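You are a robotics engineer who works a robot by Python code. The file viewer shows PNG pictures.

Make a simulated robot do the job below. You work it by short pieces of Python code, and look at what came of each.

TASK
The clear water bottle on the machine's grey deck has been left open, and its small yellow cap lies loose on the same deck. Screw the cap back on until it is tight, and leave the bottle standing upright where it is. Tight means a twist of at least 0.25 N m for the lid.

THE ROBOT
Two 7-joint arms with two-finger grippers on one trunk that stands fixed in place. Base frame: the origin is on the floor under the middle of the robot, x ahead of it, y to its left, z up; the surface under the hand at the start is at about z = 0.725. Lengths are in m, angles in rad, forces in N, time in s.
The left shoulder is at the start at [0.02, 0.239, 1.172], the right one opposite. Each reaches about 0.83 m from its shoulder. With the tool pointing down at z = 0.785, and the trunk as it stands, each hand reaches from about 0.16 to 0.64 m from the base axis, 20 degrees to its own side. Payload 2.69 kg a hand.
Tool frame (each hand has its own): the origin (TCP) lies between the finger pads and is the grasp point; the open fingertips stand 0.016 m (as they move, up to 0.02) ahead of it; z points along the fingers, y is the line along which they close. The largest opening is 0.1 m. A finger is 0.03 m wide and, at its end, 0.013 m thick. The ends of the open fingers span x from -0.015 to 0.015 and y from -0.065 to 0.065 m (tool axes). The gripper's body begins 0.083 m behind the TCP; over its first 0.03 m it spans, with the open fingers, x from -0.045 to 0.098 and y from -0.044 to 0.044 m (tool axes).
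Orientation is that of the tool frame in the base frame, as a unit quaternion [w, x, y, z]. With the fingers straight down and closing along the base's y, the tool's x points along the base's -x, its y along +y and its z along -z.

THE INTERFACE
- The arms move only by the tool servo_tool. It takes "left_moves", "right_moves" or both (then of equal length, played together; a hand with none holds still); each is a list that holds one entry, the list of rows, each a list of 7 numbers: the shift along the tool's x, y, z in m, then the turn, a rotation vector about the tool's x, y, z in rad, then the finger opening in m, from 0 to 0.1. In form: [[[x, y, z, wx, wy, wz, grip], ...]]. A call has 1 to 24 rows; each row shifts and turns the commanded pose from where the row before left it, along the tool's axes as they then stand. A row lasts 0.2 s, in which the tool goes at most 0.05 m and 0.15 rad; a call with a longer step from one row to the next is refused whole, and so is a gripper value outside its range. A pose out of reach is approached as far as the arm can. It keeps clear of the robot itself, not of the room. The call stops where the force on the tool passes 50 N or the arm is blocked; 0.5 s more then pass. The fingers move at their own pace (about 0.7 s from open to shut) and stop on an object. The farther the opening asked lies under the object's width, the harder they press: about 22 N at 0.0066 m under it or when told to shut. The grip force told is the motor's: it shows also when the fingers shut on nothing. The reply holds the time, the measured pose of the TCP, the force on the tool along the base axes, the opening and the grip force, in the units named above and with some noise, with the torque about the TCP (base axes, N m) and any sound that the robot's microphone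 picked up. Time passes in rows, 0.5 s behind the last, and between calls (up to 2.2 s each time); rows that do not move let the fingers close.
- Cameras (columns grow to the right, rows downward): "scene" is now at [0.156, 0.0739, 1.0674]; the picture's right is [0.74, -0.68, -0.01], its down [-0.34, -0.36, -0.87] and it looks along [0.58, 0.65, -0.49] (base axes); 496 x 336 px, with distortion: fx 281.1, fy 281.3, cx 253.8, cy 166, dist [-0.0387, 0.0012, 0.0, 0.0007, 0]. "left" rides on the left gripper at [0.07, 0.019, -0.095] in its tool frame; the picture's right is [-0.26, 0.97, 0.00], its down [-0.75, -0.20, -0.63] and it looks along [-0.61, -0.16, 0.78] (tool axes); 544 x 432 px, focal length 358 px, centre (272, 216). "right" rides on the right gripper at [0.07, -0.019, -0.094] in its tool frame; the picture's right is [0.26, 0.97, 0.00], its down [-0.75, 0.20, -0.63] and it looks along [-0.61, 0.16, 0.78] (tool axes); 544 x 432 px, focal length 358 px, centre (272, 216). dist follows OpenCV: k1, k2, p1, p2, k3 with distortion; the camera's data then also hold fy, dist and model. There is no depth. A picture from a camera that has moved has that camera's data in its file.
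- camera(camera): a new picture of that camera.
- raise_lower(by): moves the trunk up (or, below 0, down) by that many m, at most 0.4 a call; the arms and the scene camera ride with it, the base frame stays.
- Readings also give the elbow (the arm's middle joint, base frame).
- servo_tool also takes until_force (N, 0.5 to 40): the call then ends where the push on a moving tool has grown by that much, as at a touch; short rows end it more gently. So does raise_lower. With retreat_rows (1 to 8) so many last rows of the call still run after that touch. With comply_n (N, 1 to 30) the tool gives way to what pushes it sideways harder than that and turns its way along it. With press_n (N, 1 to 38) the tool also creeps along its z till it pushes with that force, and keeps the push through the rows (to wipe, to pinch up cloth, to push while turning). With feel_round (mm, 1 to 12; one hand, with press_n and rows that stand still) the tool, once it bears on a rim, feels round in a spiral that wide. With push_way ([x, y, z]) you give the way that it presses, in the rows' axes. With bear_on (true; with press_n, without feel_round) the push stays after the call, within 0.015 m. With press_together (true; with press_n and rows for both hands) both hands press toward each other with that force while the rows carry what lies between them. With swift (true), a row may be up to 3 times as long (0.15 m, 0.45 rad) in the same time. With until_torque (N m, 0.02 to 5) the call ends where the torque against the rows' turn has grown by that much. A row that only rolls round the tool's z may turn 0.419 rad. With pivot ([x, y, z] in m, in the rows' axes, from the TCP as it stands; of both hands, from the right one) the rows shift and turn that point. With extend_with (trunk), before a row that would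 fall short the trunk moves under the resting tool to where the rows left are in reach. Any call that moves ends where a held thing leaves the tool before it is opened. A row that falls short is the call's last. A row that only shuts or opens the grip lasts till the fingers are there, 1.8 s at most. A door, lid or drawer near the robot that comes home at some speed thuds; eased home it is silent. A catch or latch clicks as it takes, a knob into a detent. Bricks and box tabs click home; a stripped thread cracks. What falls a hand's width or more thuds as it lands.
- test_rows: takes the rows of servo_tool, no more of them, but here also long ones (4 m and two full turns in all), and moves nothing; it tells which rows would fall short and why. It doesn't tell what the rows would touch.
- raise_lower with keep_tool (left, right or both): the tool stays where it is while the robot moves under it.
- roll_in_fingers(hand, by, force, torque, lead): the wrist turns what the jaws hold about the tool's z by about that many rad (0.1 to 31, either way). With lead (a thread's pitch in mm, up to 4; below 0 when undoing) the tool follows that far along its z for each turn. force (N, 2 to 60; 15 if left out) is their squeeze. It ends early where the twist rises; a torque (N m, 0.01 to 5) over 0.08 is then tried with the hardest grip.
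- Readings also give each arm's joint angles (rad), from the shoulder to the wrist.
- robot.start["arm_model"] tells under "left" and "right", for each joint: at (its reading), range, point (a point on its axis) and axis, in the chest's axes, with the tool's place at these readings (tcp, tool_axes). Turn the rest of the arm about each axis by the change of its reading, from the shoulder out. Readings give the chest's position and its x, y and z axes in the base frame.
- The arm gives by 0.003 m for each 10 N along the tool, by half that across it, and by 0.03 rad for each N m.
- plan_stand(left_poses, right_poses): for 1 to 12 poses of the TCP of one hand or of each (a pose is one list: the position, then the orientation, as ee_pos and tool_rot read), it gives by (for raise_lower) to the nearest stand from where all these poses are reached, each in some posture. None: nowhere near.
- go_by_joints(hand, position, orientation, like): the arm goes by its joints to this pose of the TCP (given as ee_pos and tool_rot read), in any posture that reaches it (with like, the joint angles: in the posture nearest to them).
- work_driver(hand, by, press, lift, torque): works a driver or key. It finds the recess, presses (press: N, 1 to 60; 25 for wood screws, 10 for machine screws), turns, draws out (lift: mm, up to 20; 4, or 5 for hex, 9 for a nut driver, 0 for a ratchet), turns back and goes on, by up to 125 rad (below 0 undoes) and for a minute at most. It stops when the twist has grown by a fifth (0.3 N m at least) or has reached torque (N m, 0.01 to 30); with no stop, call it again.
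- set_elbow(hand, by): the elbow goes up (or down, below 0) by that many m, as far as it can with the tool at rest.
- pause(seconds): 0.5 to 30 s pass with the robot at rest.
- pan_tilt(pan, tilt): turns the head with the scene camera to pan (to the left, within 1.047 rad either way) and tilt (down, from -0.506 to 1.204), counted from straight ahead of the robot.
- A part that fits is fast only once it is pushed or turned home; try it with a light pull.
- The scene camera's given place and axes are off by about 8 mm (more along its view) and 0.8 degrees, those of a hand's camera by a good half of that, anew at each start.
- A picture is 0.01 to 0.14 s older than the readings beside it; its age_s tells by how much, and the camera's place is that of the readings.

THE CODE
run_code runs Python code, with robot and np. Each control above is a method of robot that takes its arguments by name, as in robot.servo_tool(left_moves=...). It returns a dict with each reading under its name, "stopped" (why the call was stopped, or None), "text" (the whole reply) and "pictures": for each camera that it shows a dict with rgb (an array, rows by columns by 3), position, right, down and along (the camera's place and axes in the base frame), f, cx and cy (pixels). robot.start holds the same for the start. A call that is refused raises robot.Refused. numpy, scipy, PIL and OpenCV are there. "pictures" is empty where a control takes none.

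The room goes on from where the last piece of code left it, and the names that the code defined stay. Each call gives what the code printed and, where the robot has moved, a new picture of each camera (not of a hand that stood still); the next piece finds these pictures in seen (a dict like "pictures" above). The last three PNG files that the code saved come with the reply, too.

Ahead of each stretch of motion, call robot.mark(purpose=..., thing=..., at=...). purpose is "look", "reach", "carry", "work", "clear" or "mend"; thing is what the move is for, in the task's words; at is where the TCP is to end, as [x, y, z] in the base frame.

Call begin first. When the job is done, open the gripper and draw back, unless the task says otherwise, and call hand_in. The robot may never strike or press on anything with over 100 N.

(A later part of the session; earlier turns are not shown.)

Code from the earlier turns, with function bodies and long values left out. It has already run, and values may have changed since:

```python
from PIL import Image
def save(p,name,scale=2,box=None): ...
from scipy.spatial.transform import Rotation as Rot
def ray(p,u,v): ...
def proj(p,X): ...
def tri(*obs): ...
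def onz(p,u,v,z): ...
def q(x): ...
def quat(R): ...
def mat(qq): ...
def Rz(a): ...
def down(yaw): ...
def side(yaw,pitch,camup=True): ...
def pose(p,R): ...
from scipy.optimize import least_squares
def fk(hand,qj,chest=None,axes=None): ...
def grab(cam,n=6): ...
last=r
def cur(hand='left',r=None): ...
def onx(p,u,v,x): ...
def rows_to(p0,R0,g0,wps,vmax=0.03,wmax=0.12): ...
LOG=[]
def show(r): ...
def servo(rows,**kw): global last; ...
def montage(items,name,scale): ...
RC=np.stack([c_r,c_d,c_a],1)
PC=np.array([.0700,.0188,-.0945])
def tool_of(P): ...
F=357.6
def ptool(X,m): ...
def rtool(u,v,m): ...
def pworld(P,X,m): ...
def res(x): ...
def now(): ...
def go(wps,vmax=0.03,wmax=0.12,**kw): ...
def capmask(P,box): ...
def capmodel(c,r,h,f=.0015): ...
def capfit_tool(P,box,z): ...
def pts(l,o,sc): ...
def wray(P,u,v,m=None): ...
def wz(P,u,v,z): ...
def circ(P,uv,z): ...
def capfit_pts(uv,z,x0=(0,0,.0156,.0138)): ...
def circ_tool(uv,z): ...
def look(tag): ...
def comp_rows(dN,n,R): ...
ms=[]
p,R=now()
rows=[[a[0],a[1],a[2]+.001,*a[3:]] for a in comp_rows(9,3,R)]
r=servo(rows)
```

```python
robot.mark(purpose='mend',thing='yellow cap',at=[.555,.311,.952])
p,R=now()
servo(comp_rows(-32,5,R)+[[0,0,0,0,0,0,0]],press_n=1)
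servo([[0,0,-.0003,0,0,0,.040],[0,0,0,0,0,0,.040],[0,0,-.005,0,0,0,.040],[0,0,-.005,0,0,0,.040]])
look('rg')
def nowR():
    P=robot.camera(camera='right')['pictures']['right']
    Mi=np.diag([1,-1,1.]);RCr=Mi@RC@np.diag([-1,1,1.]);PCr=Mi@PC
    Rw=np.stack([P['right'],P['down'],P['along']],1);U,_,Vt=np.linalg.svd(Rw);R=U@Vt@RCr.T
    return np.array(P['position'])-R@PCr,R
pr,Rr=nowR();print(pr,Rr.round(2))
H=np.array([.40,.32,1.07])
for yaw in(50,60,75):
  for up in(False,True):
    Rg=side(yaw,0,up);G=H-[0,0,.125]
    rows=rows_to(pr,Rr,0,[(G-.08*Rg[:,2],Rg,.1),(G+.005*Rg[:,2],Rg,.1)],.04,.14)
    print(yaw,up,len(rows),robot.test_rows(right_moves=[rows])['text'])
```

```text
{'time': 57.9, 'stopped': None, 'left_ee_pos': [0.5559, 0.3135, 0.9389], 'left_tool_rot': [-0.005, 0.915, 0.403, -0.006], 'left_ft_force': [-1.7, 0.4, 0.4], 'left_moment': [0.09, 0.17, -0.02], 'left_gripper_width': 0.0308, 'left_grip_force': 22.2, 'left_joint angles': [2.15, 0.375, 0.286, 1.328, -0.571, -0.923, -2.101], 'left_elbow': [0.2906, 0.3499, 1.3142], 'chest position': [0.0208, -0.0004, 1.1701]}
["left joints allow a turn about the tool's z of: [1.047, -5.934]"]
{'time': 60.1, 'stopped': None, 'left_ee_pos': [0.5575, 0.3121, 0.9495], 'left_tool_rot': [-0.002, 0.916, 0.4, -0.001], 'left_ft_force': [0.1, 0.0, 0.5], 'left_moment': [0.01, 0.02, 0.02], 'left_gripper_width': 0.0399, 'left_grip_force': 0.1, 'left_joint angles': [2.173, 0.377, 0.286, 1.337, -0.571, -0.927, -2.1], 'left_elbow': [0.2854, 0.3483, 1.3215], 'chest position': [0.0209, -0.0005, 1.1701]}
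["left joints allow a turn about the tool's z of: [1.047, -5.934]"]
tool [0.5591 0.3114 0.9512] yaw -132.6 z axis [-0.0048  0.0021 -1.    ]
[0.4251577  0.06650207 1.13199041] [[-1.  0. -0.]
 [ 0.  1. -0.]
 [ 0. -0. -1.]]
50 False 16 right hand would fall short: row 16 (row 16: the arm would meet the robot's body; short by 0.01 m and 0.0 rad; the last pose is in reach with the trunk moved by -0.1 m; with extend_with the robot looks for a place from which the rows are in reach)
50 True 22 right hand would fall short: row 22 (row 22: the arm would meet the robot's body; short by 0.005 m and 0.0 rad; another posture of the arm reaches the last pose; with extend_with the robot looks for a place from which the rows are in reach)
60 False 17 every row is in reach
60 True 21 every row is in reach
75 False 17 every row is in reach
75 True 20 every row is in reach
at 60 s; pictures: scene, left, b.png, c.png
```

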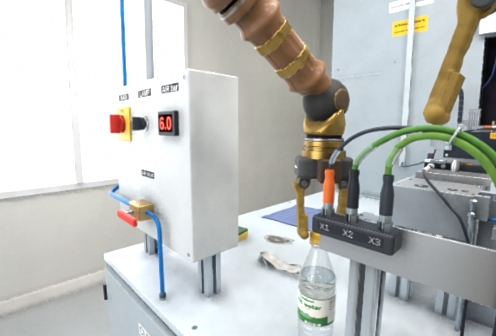

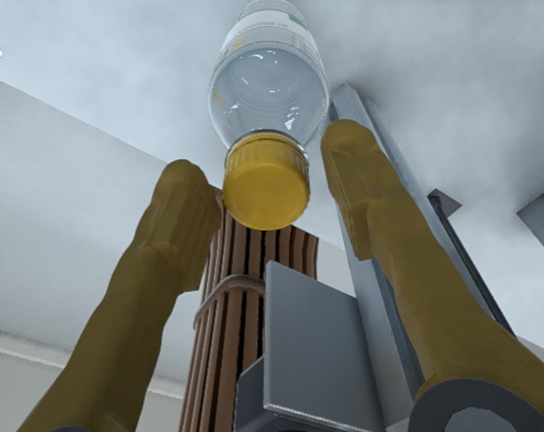

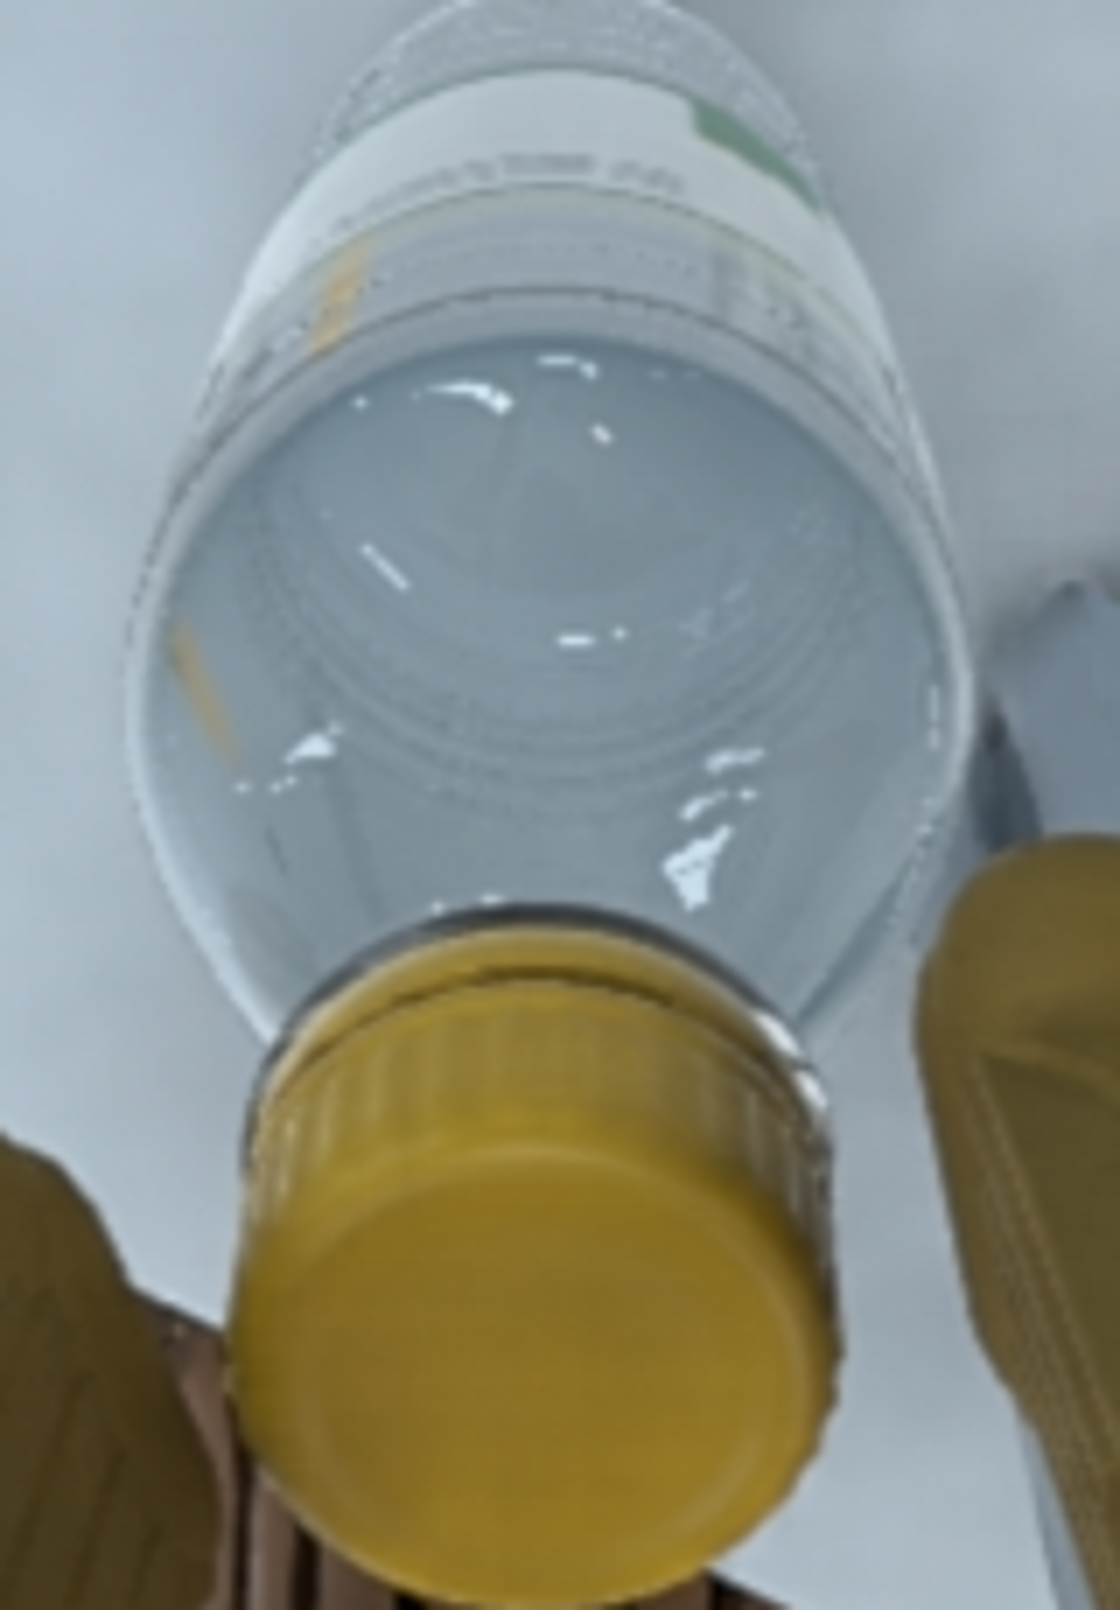

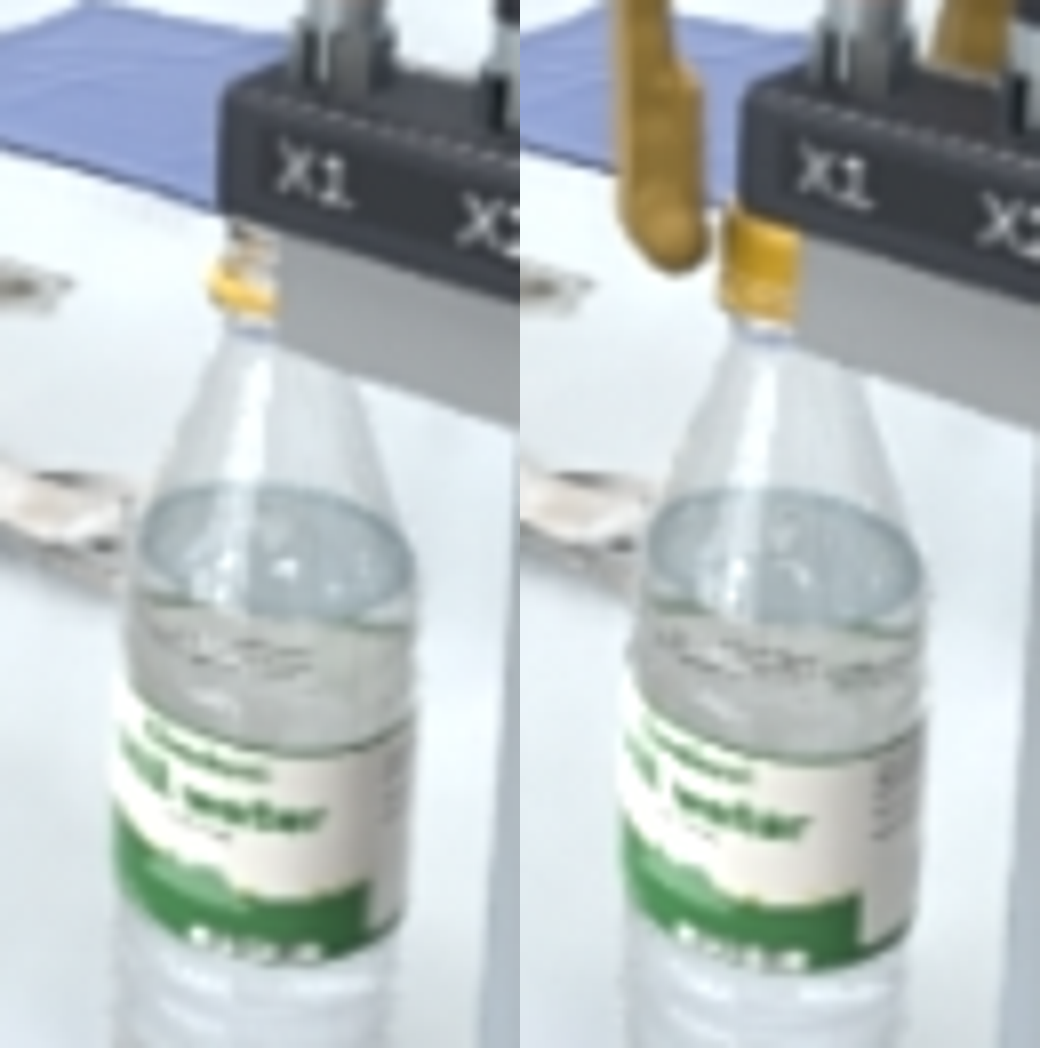

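```python
servo([[-.0015,-.0008,-.0005,0,0,0,.040],[0,0,0,0,0,0,0],[0,0,0,0,0,0,0]])
HOME,RHOME=now();HOME_READ=np.array(last['left_ee_pos']);print(HOME,HOME_READ)
from scipy.interpolate import CubicSpline
from scipy.spatial.transform import Slerp
def smooth(ps,R0,R1,n,g):
    ps=np.array(ps,float);d=np.r_[0,np.cumsum(np.linalg.norm(np.diff(ps,axis=0),axis=1))];cs=CubicSpline(d/d[-1],ps,bc_type='natural')
    w=np.minimum(1,np.minimum(np.arange(1,n+1),np.arange(n,0,-1))/3);t=np.clip(np.r_[0,np.cumsum(w)]/w.sum(),0,1)
    P=cs(t);Rs=Slerp([0,1],Rot.from_matrix([R0,R1]))(t).as_matrix()
    return [[*map(float,Rs[i].T@(P[i+1]-P[i])),*map(float,Rot.from_matrix(Rs[i].T@Rs[i+1]).as_rotvec()),g] for i in range(n)],P
H=np.array([.39,.315,1.07]);Rg=side(70,0,False);G=H-[0,0,.125]
lrows,LP=smooth([HOME,HOME+[.001,.006,.018],[.548,.35,.995],[.50,.372,1.025],[.44,.36,1.055],H],RHOME,down(-120),18,0)
pr,Rr=nowR();RSTART=(pr,Rr)
rrows,RP=smooth([pr,[.385,.14,1.06],G-.085*Rg[:,2]],Rr,Rg,18,.1)
print(LP.round(3));print(RP.round(3));print(max(np.linalg.norm(a[3:6]) for a in rrows))
print(robot.test_rows(left_moves=[lrows+[[0,0,0,0,0,0,0]]*3+[[0,0,0,0,0,.15,0]]*3],right_moves=[rrows+[[0,0,.03,0,0,0,.1]]*3+[[0,0,0,0,0,0,.1]]*3])['text'])
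```

```text
{'time': 60.9, 'stopped': None, 'left_ee_pos': [0.5547, 0.3112, 0.9484], 'left_tool_rot': [-0.001, 0.917, 0.398, -0.003], 'left_ft_force': [0.7, 0.7, -0.5], 'left_moment': [0.01, -0.01, 0.01], 'left_gripper_width': 0.0308, 'left_grip_force': 21.7, 'left_joint angles': [2.178, 0.38, 0.284, 1.351, -0.574, -0.922, -2.103], 'left_elbow': [0.2844, 0.3474, 1.3204], 'chest position': [0.0209, -0.0004, 1.1701]}
["left joints allow a turn about the tool's z of: [1.047, -5.934]"]
[0.55684926 0.3112938  0.95057457] [0.5547 0.3112 0.9484]
[[0.557 0.311 0.951]
 [0.557 0.313 0.956]
 [0.558 0.316 0.966]
 [0.557 0.326 0.979]
 [0.553 0.339 0.988]
 [0.547 0.352 0.996]
 [0.536 0.361 1.004]
 [0.523 0.368 1.012]
 [0.509 0.371 1.02 ]
 [0.493 0.372 1.028]
 [0.479 0.372 1.036]
 [0.464 0.369 1.044]
 [0.45  0.365 1.051]
 [0.437 0.358 1.056]
 [0.424 0.349 1.061]
 [0.413 0.339 1.064]
 [0.401 0.327 1.067]
 [0.394 0.319 1.069]
 [0.39  0.315 1.07 ]]
[[0.425 0.067 1.132]
 [0.423 0.07  1.129]
 [0.419 0.078 1.122]
 [0.412 0.088 1.111]
 [0.406 0.099 1.101]
 [0.4   0.11  1.09 ]
 [0.394 0.121 1.08 ]
 [0.389 0.132 1.069]
 [0.384 0.143 1.057]
 [0.38  0.153 1.046]
 [0.376 0.164 1.034]
 [0.373 0.174 1.021]
 [0.371 0.184 1.009]
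 [0.368 0.195 0.996]
 [0.366 0.205 0.984]
 [0.364 0.215 0.971]
 [0.363 0.225 0.958]
 [0.361 0.232 0.949]
 [0.361 0.235 0.945]]
0.11930813152431793
every row is in reach
at 61 s; pictures: scene, left
```

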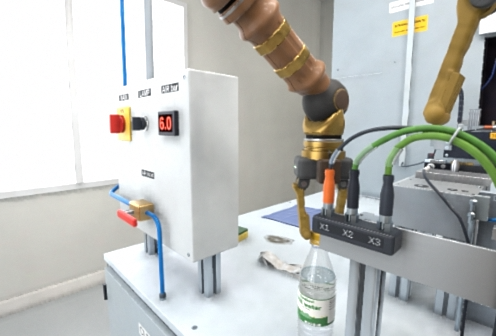

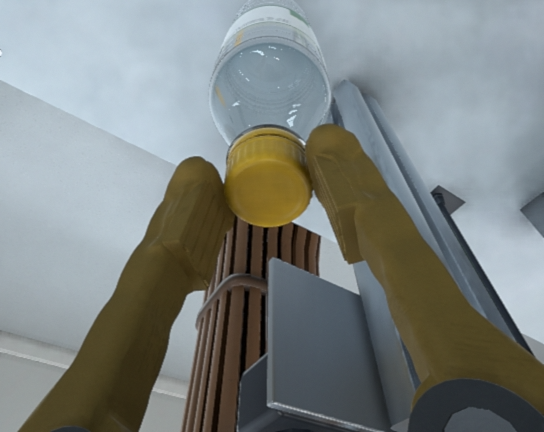

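```python
def both(l=None,r=None,**kw):
    global last
    a={}
    if l is not None:a['left_moves']=[l]
    if r is not None:a['right_moves']=[r]
    last=robot.servo_tool(**a,**kw);LOG.append(last);print(last['text']);return last
robot.mark(purpose='carry',thing='water bottle',at=[float(v) for v in H])
both(lrows,rrows)
Lh=grab('left',3);Rh=grab('right',3);Sh=grab('scene',3);save(Lh,'a.png',2);save(Rh,'b.png',2);save(Sh,'c.png',2.5);print(now(),nowR())
```

```text
time: 65.8
left_ee_pos: [0.3884, 0.314, 1.0691]
left_tool_rot: [-0.002, 0.866, 0.501, -0.001]
left_ft_force: [-0.3, 0.4, -4.0]
left_moment: [0.0, 0.0, 0.0]
left_gripper_width: 0.0308
left_grip_force: 21.8
left_joint angles: [2.876, 0.44, 0.051, 2.058, -0.583, -0.887, -1.773]
left_elbow: [0.1244, 0.3759, 1.4451]
right_ee_pos: [0.3584, 0.237, 0.9454]
right_tool_rot: [0.579, -0.406, 0.58, 0.405]
right_ft_force: [-0.8, 0.6, 0.2]
right_moment: [0.04, 0.02, 0.02]
right_gripper_width: 0.1
right_grip_force: 0.0
right_joint angles: [1.215, 0.07, 1.196, 1.77, -0.841, 0.675, -1.103]
right_elbow: [0.3189, -0.2358, 1.0505]
left joints allow a turn about the tool's z of: [1.571, -3.491]
right joints allow a turn about the tool's z of: [4.887, -2.269]
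trunk travel left (down, up): [-0.398, 0.292]
chest position: [0.0209, -0.0003, 1.1702]
chest axes: [[0.9998, 0.0, -0.0174], [0.0, 1.0, -0.0002], [0.0174, 0.0002, 0.9998]]
head pan, tilt: [0.799, 0.119]
(array([0.38942915, 0.31394402, 1.07171301]), array([[ 4.96720228e-01,  8.67905522e-01, -3.00324404e-03],
       [ 8.67910260e-01, -4.96713437e-01,  2.74632912e-03],
       [ 8.91802540e-04, -3.97070355e-03, -9.99991719e-01]])) (array([0.35833654, 0.23794803, 0.9438075 ]), array([[ 0.00138188, -0.93940907,  0.34279541],
       [-0.00328107,  0.34278963,  0.93940646],
       [-0.99999366, -0.00242288, -0.00260858]]))
at 66 s; pictures: scene, right, left, a.png, b.png, c.png
```

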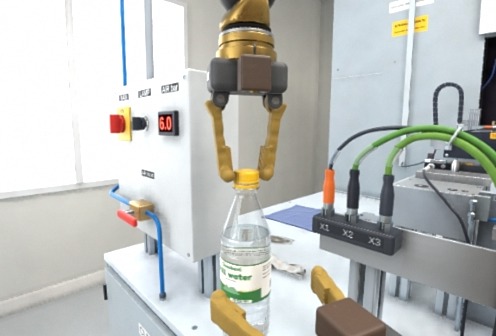

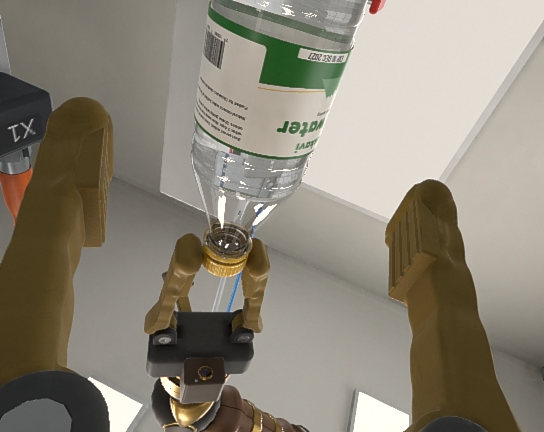

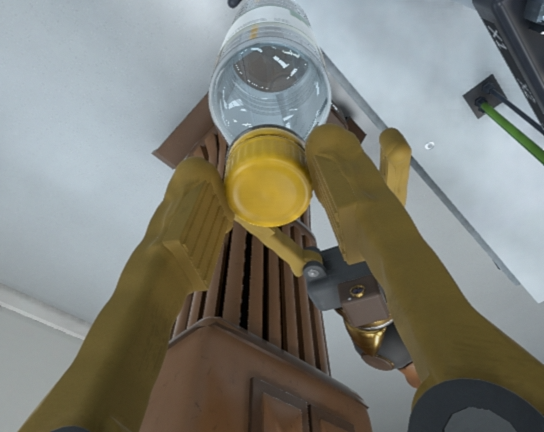

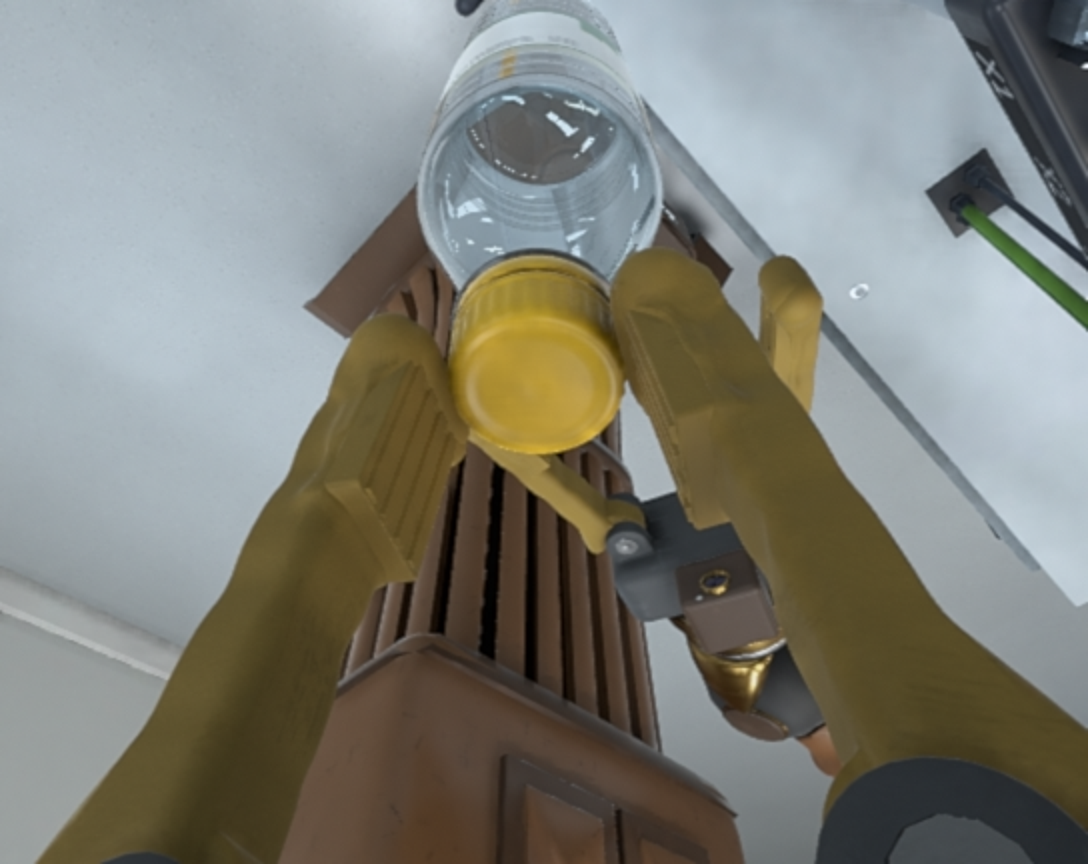

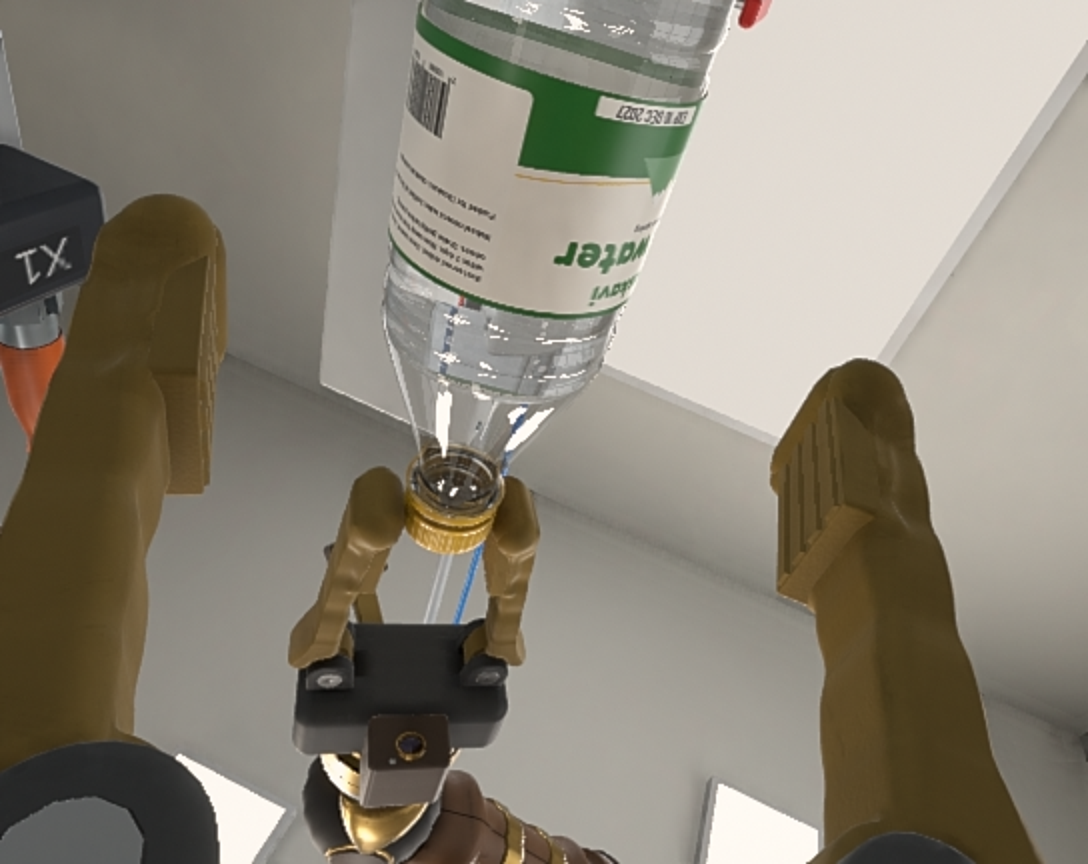

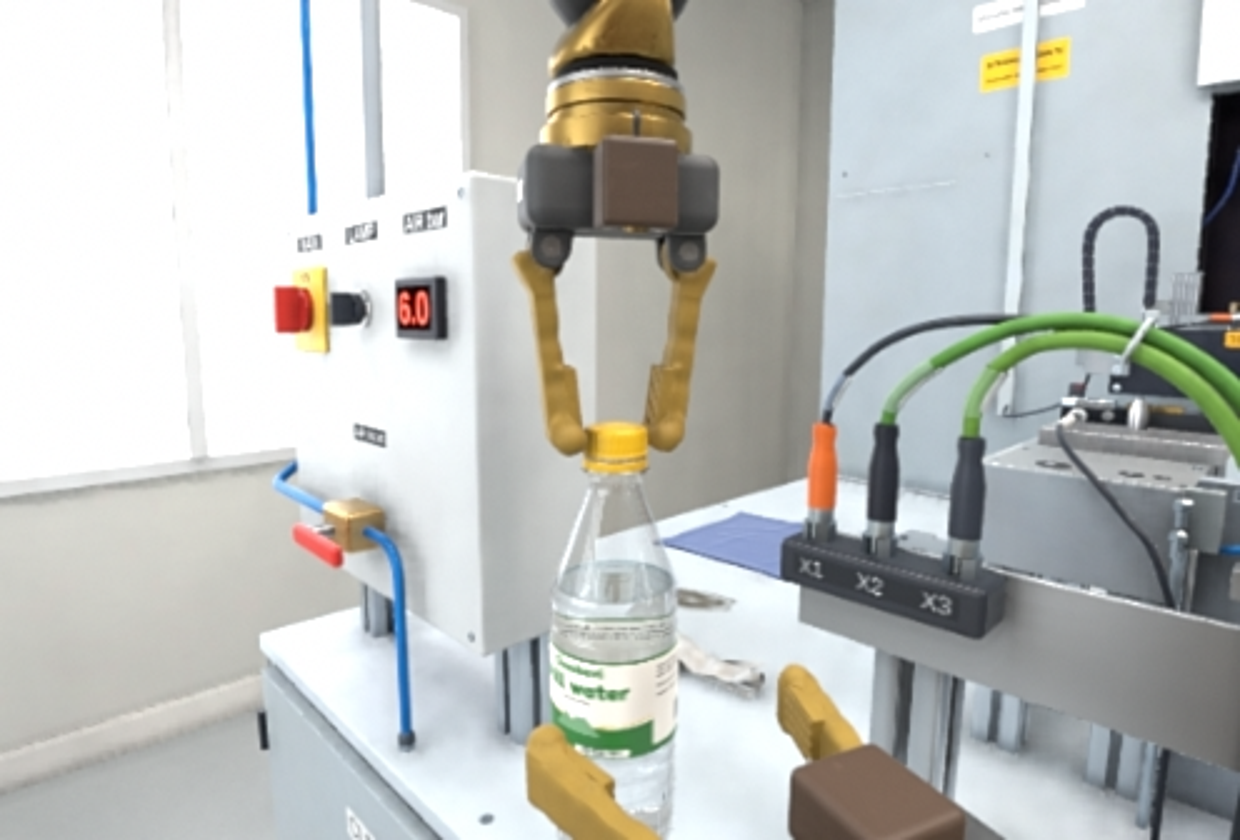

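```python
robot.mark(purpose='reach',thing='water bottle',at=[.39,.318,.945])
both(r=[[0,-.0005,.015,0,0,0,.1],[0,-.0005,.025,0,0,0,.09],[0,-.0005,.025,0,0,0,.085],[0,-.0003,.014,0,0,0,.08],[0,0,.007,0,0,0,.08]])
Rh2=grab('right',3);Lh2=grab('left',3);save(Rh2,'a.png',2.5);save(Lh2,'b.png',2)
```

```text
time: 67.3
left_ee_pos: [0.3885, 0.314, 1.0691]
left_tool_rot: [-0.002, 0.866, 0.501, -0.001]
left_ft_force: [-0.4, 0.0, -4.1]
left_moment: [-0.02, -0.03, 0.02]
left_gripper_width: 0.0308
left_grip_force: 21.9
left_joint angles: [2.878, 0.442, 0.052, 2.058, -0.583, -0.888, -1.773]
left_elbow: [0.1244, 0.3759, 1.4451]
right_ee_pos: [0.3878, 0.3184, 0.9468]
right_tool_rot: [0.581, -0.406, 0.578, 0.405]
right_ft_force: [-0.6, 1.2, 0.5]
right_moment: [-0.04, 0.04, -0.02]
right_gripper_width: 0.0806
right_grip_force: 0.0
right_joint angles: [1.192, -0.164, 1.255, 1.417, -0.869, 0.548, -1.0]
right_elbow: [0.3064, -0.1602, 1.0469]
right joints allow a turn about the tool's z of: [2.967, -1.396]
trunk travel left (down, up): [-0.398, 0.292]
chest position: [0.0202, 0.0002, 1.1712]
chest axes: [[0.9998, 0.0, -0.0175], [0.0, 1.0, -0.0003], [0.0175, 0.0003, 0.9998]]
head pan, tilt: [0.799, 0.119]
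at 67 s; pictures: scene, right, a.png, b.png
```

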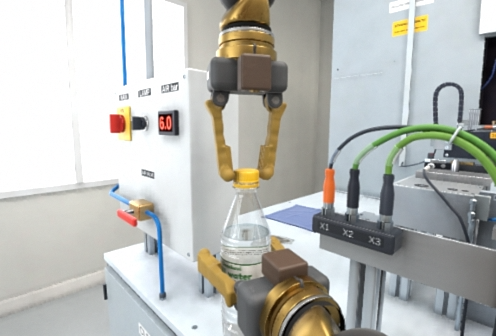

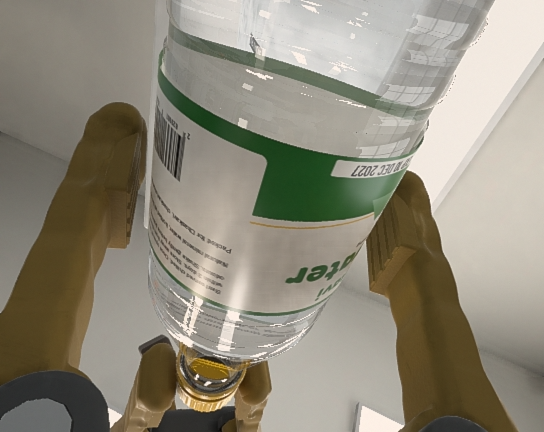

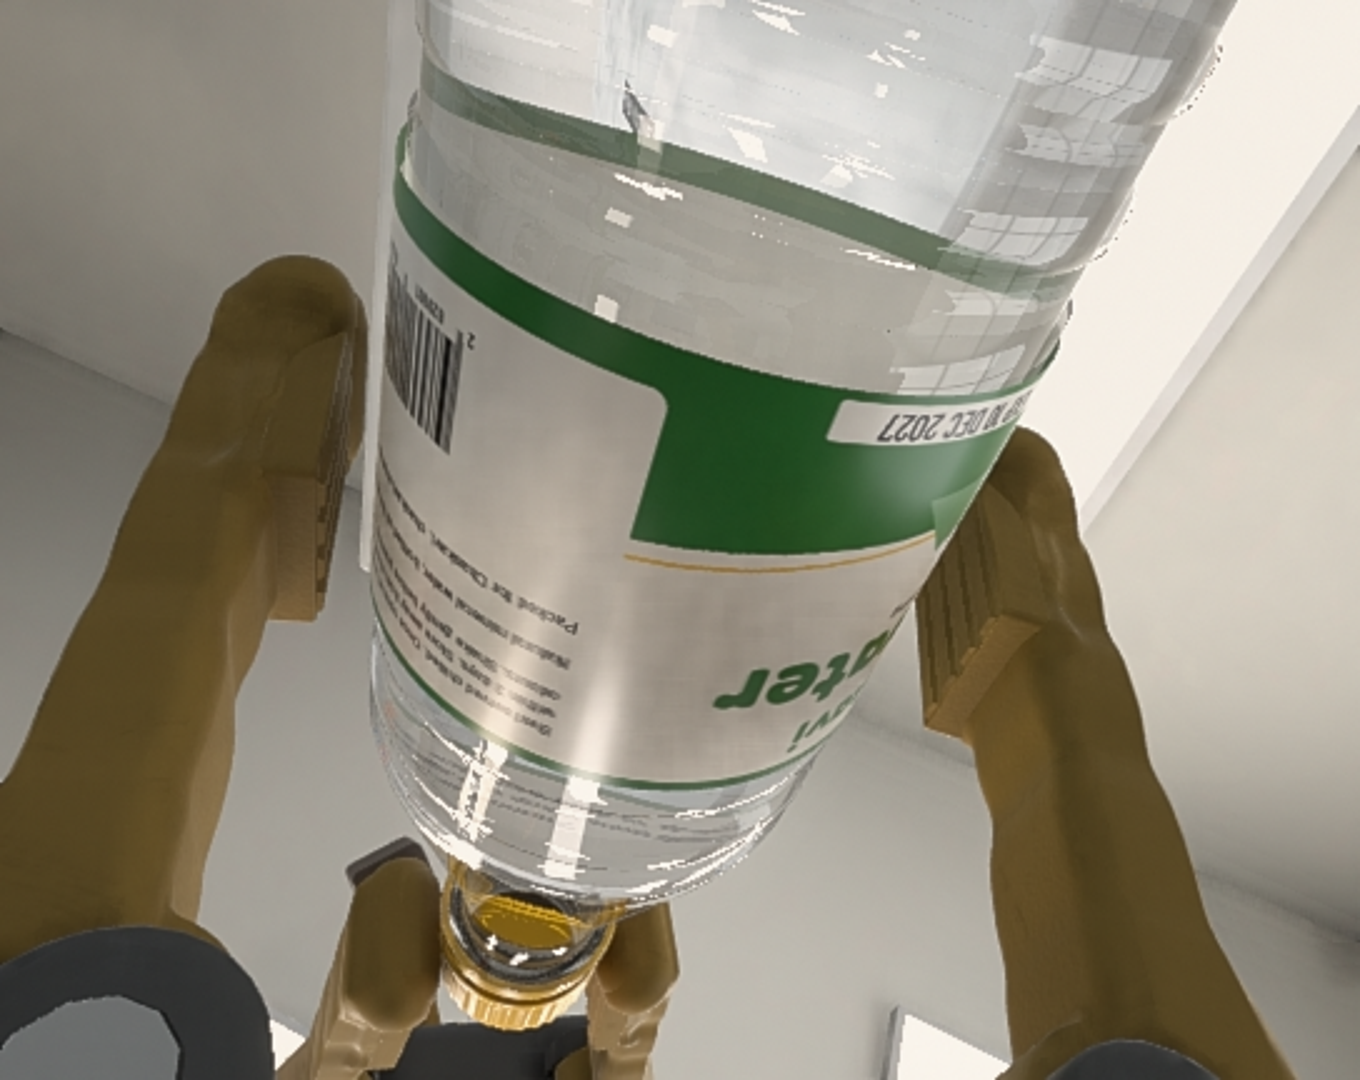

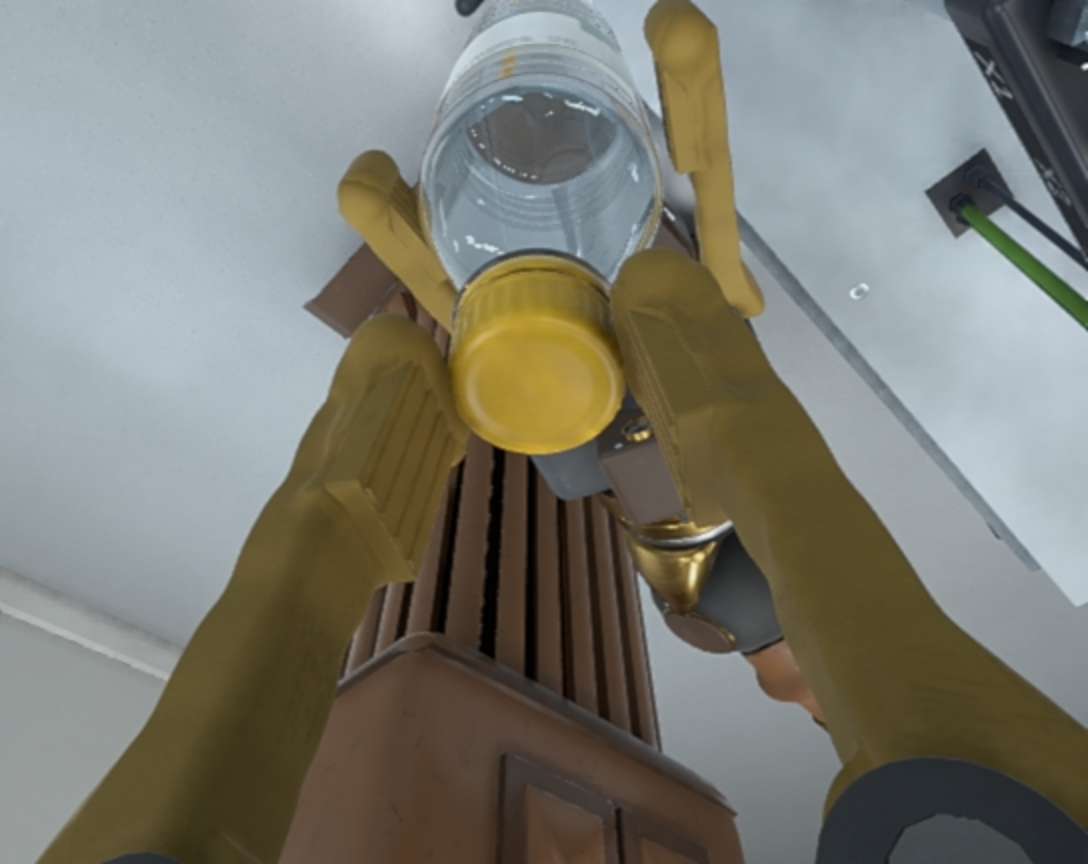

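```python
Mi=np.diag([1,-1,1.]);RCr=Mi@RC@np.diag([-1,1,1.]);PCr=Mi@PC
def ptr(X,m):
    c=(np.atleast_2d(X)-PCr-m[:3])@(RCr@Rot.from_rotvec(m[3:]).as_matrix());return np.stack([272+F*c[:,0]/c[:,2],216+F*c[:,1]/c[:,2]],1)
X=[[.0109,-.0384,-.0222],[-.0109,-.0384,-.0222],[.0109,.0384,-.0222],[-.0109,.0384,-.0222]];uv=pts([(318,478),(315,620),(1003,617),(925,727)],(0,0),2.5)
f=least_squares(lambda m:np.r_[(ptr(X,m)-uv).ravel()/.7,m[:3]/.003,m[3:]/.006],np.zeros(6),x_scale=.001);MR=f.x;print(MR.round(4),f.fun.round(1))
def rr(u,v): return RCr@Rot.from_rotvec(MR[3:]).as_matrix()@np.array([(u/2.5-272)/F,(v/2.5-216)/F,1])
o=PCr+MR[:3]
for l,r_ in(((395,180),(1057,350)),((372,590),(832,740))):
    a1,a2=[np.arctan2(rr(*k)[1],rr(*k)[2]) for k in(l,r_)]
    for rad in(.031,.032):
        d=rad/np.sin((a2-a1)/2);am=(a1+a2)/2;print(rad,o[1]+d*np.sin(am),o[2]+d*np.cos(am))
```

```text
[ 0.0013  0.0023 -0.002  -0.0086 -0.0002  0.0017] [-0.  -1.6  0.8  1.7  0.2 -1.4 -1.   1.9  0.4  0.8 -0.7 -1.4 -0.   0.3]
0.031 -0.003085544224621241 -0.012170243457789887
0.032 -0.0026533636966423572 -0.00944956084441835
0.031 -0.0027316721782898075 -0.012555235040465892
0.032 -0.002288076423009912 -0.009846971510406491
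at 67 s; pictures: none, as the robot has not moved
```

```python
both(r=[[0,-.0022,-.002,0,0,0,.072],[0,0,0,0,0,0,.057],[0,0,0,0,0,0,.057]])
Rh3=grab('right',3);Lh3=grab('left',3);save(Lh3,'b.png',5,(170,0,370,240))
```

```text
time: 68.5
left_ee_pos: [0.3887, 0.3137, 1.0688]
left_tool_rot: [-0.002, 0.866, 0.501, 0.0]
left_ft_force: [0.8, -3.1, -4.8]
left_mean force: [1.15, -0.97, -4.75]
left_moment: [-0.03, -0.06, -0.02]
left_gripper_width: 0.0308
left_grip_force: 21.9
left_joint angles: [2.878, 0.44, 0.052, 2.058, -0.583, -0.887, -1.773]
left_elbow: [0.1244, 0.3759, 1.4451]
right_ee_pos: [0.3876, 0.3174, 0.9481]
right_tool_rot: [0.579, -0.407, 0.578, 0.406]
right_ft_force: [-1.5, 2.1, 1.4]
right_mean force: [-1.56, 1.56, 0.64]
right_moment: [-0.22, -0.15, 0.0]
right_gripper_width: 0.061
right_grip_force: 11.8
right_joint angles: [1.194, -0.159, 1.257, 1.421, -0.871, 0.546, -0.998]
right_elbow: [0.3067, -0.1613, 1.0475]
right joints allow a turn about the tool's z of: [3.142, -1.396]
trunk travel left (down, up): [-0.398, 0.292]
chest position: [0.0202, 0.0002, 1.1712]
chest axes: [[0.9998, 0.0, -0.0175], [0.0, 1.0, -0.0003], [0.0175, 0.0003, 0.9998]]
head pan, tilt: [0.799, 0.119]
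at 68 s; pictures: scene, right, b.png
```

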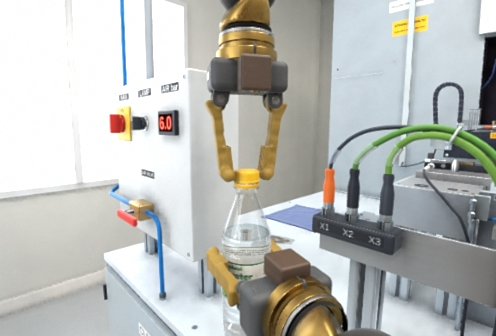

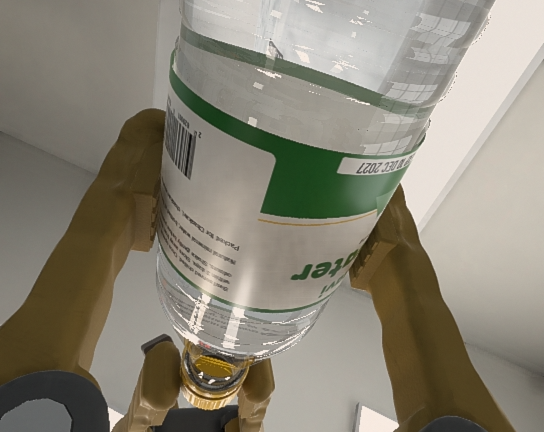

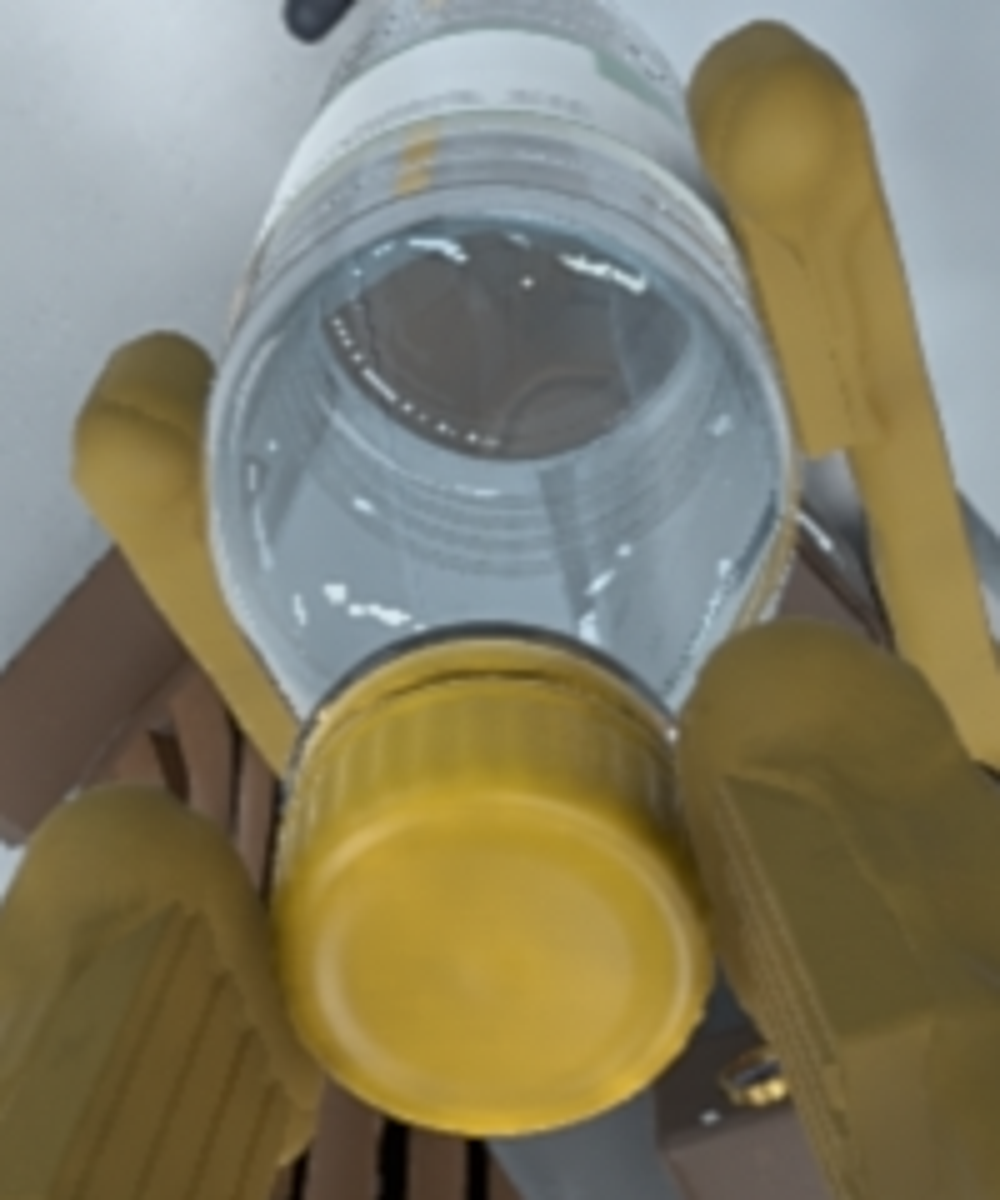

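```python
robot.mark(purpose='work',thing='yellow cap',at=[.389,.314,1.069])
both(l=[[0,0,0,0,0,.03,0]]*20,until_torque=.42)
Rh4=grab('right',3);Lh4=grab('left',3);save(Lh4,'b.png',5,(170,0,370,240))
Image.fromarray(np.concatenate([Rh3['rgb'][:,120:440],Rh4['rgb'][:,120:440]],1)).resize((1280,864),Image.BICUBIC).save('a.png')
p,R=now();print(np.degrees(np.arctan2(-R[1,0],-R[0,0])))
```

```text
time: 70.7
left_ee_pos: [0.3885, 0.3146, 1.0678]
left_tool_rot: [0.002, 0.894, 0.448, 0.0]
left_ft_force: [1.1, 0.6, -4.9]
left_moment: [0.0, -0.04, 0.07]
left_gripper_width: 0.0308
left_grip_force: 21.6
left_joint angles: [2.871, 0.475, 0.073, 2.058, -0.62, -0.897, -1.861]
left_elbow: [0.1252, 0.3825, 1.44]
right_ee_pos: [0.3903, 0.3146, 0.946]
right_tool_rot: [0.582, -0.406, 0.58, 0.4]
right_ft_force: [-1.8, -0.7, -0.1]
right_moment: [0.07, -0.13, -0.03]
right_gripper_width: 0.061
right_grip_force: 12.4
right_joint angles: [1.197, -0.157, 1.248, 1.426, -0.855, 0.562, -1.012]
right_elbow: [0.3111, -0.1633, 1.0476]
left joints allow a turn about the tool's z of: [1.396, -3.665]
trunk travel left (down, up): [-0.398, 0.292]
chest position: [0.0203, 0.0002, 1.1712]
chest axes: [[0.9998, 0.0, -0.0175], [0.0, 1.0, -0.0003], [0.0175, 0.0003, 0.9998]]
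head pan, tilt: [0.799, 0.119]
stopped in row 6 (left hand): the torque grew by the amount asked; the commanded pose is now the measured one
-126.69656800487125
at 71 s; pictures: scene, right, left, b.png, a.png
```

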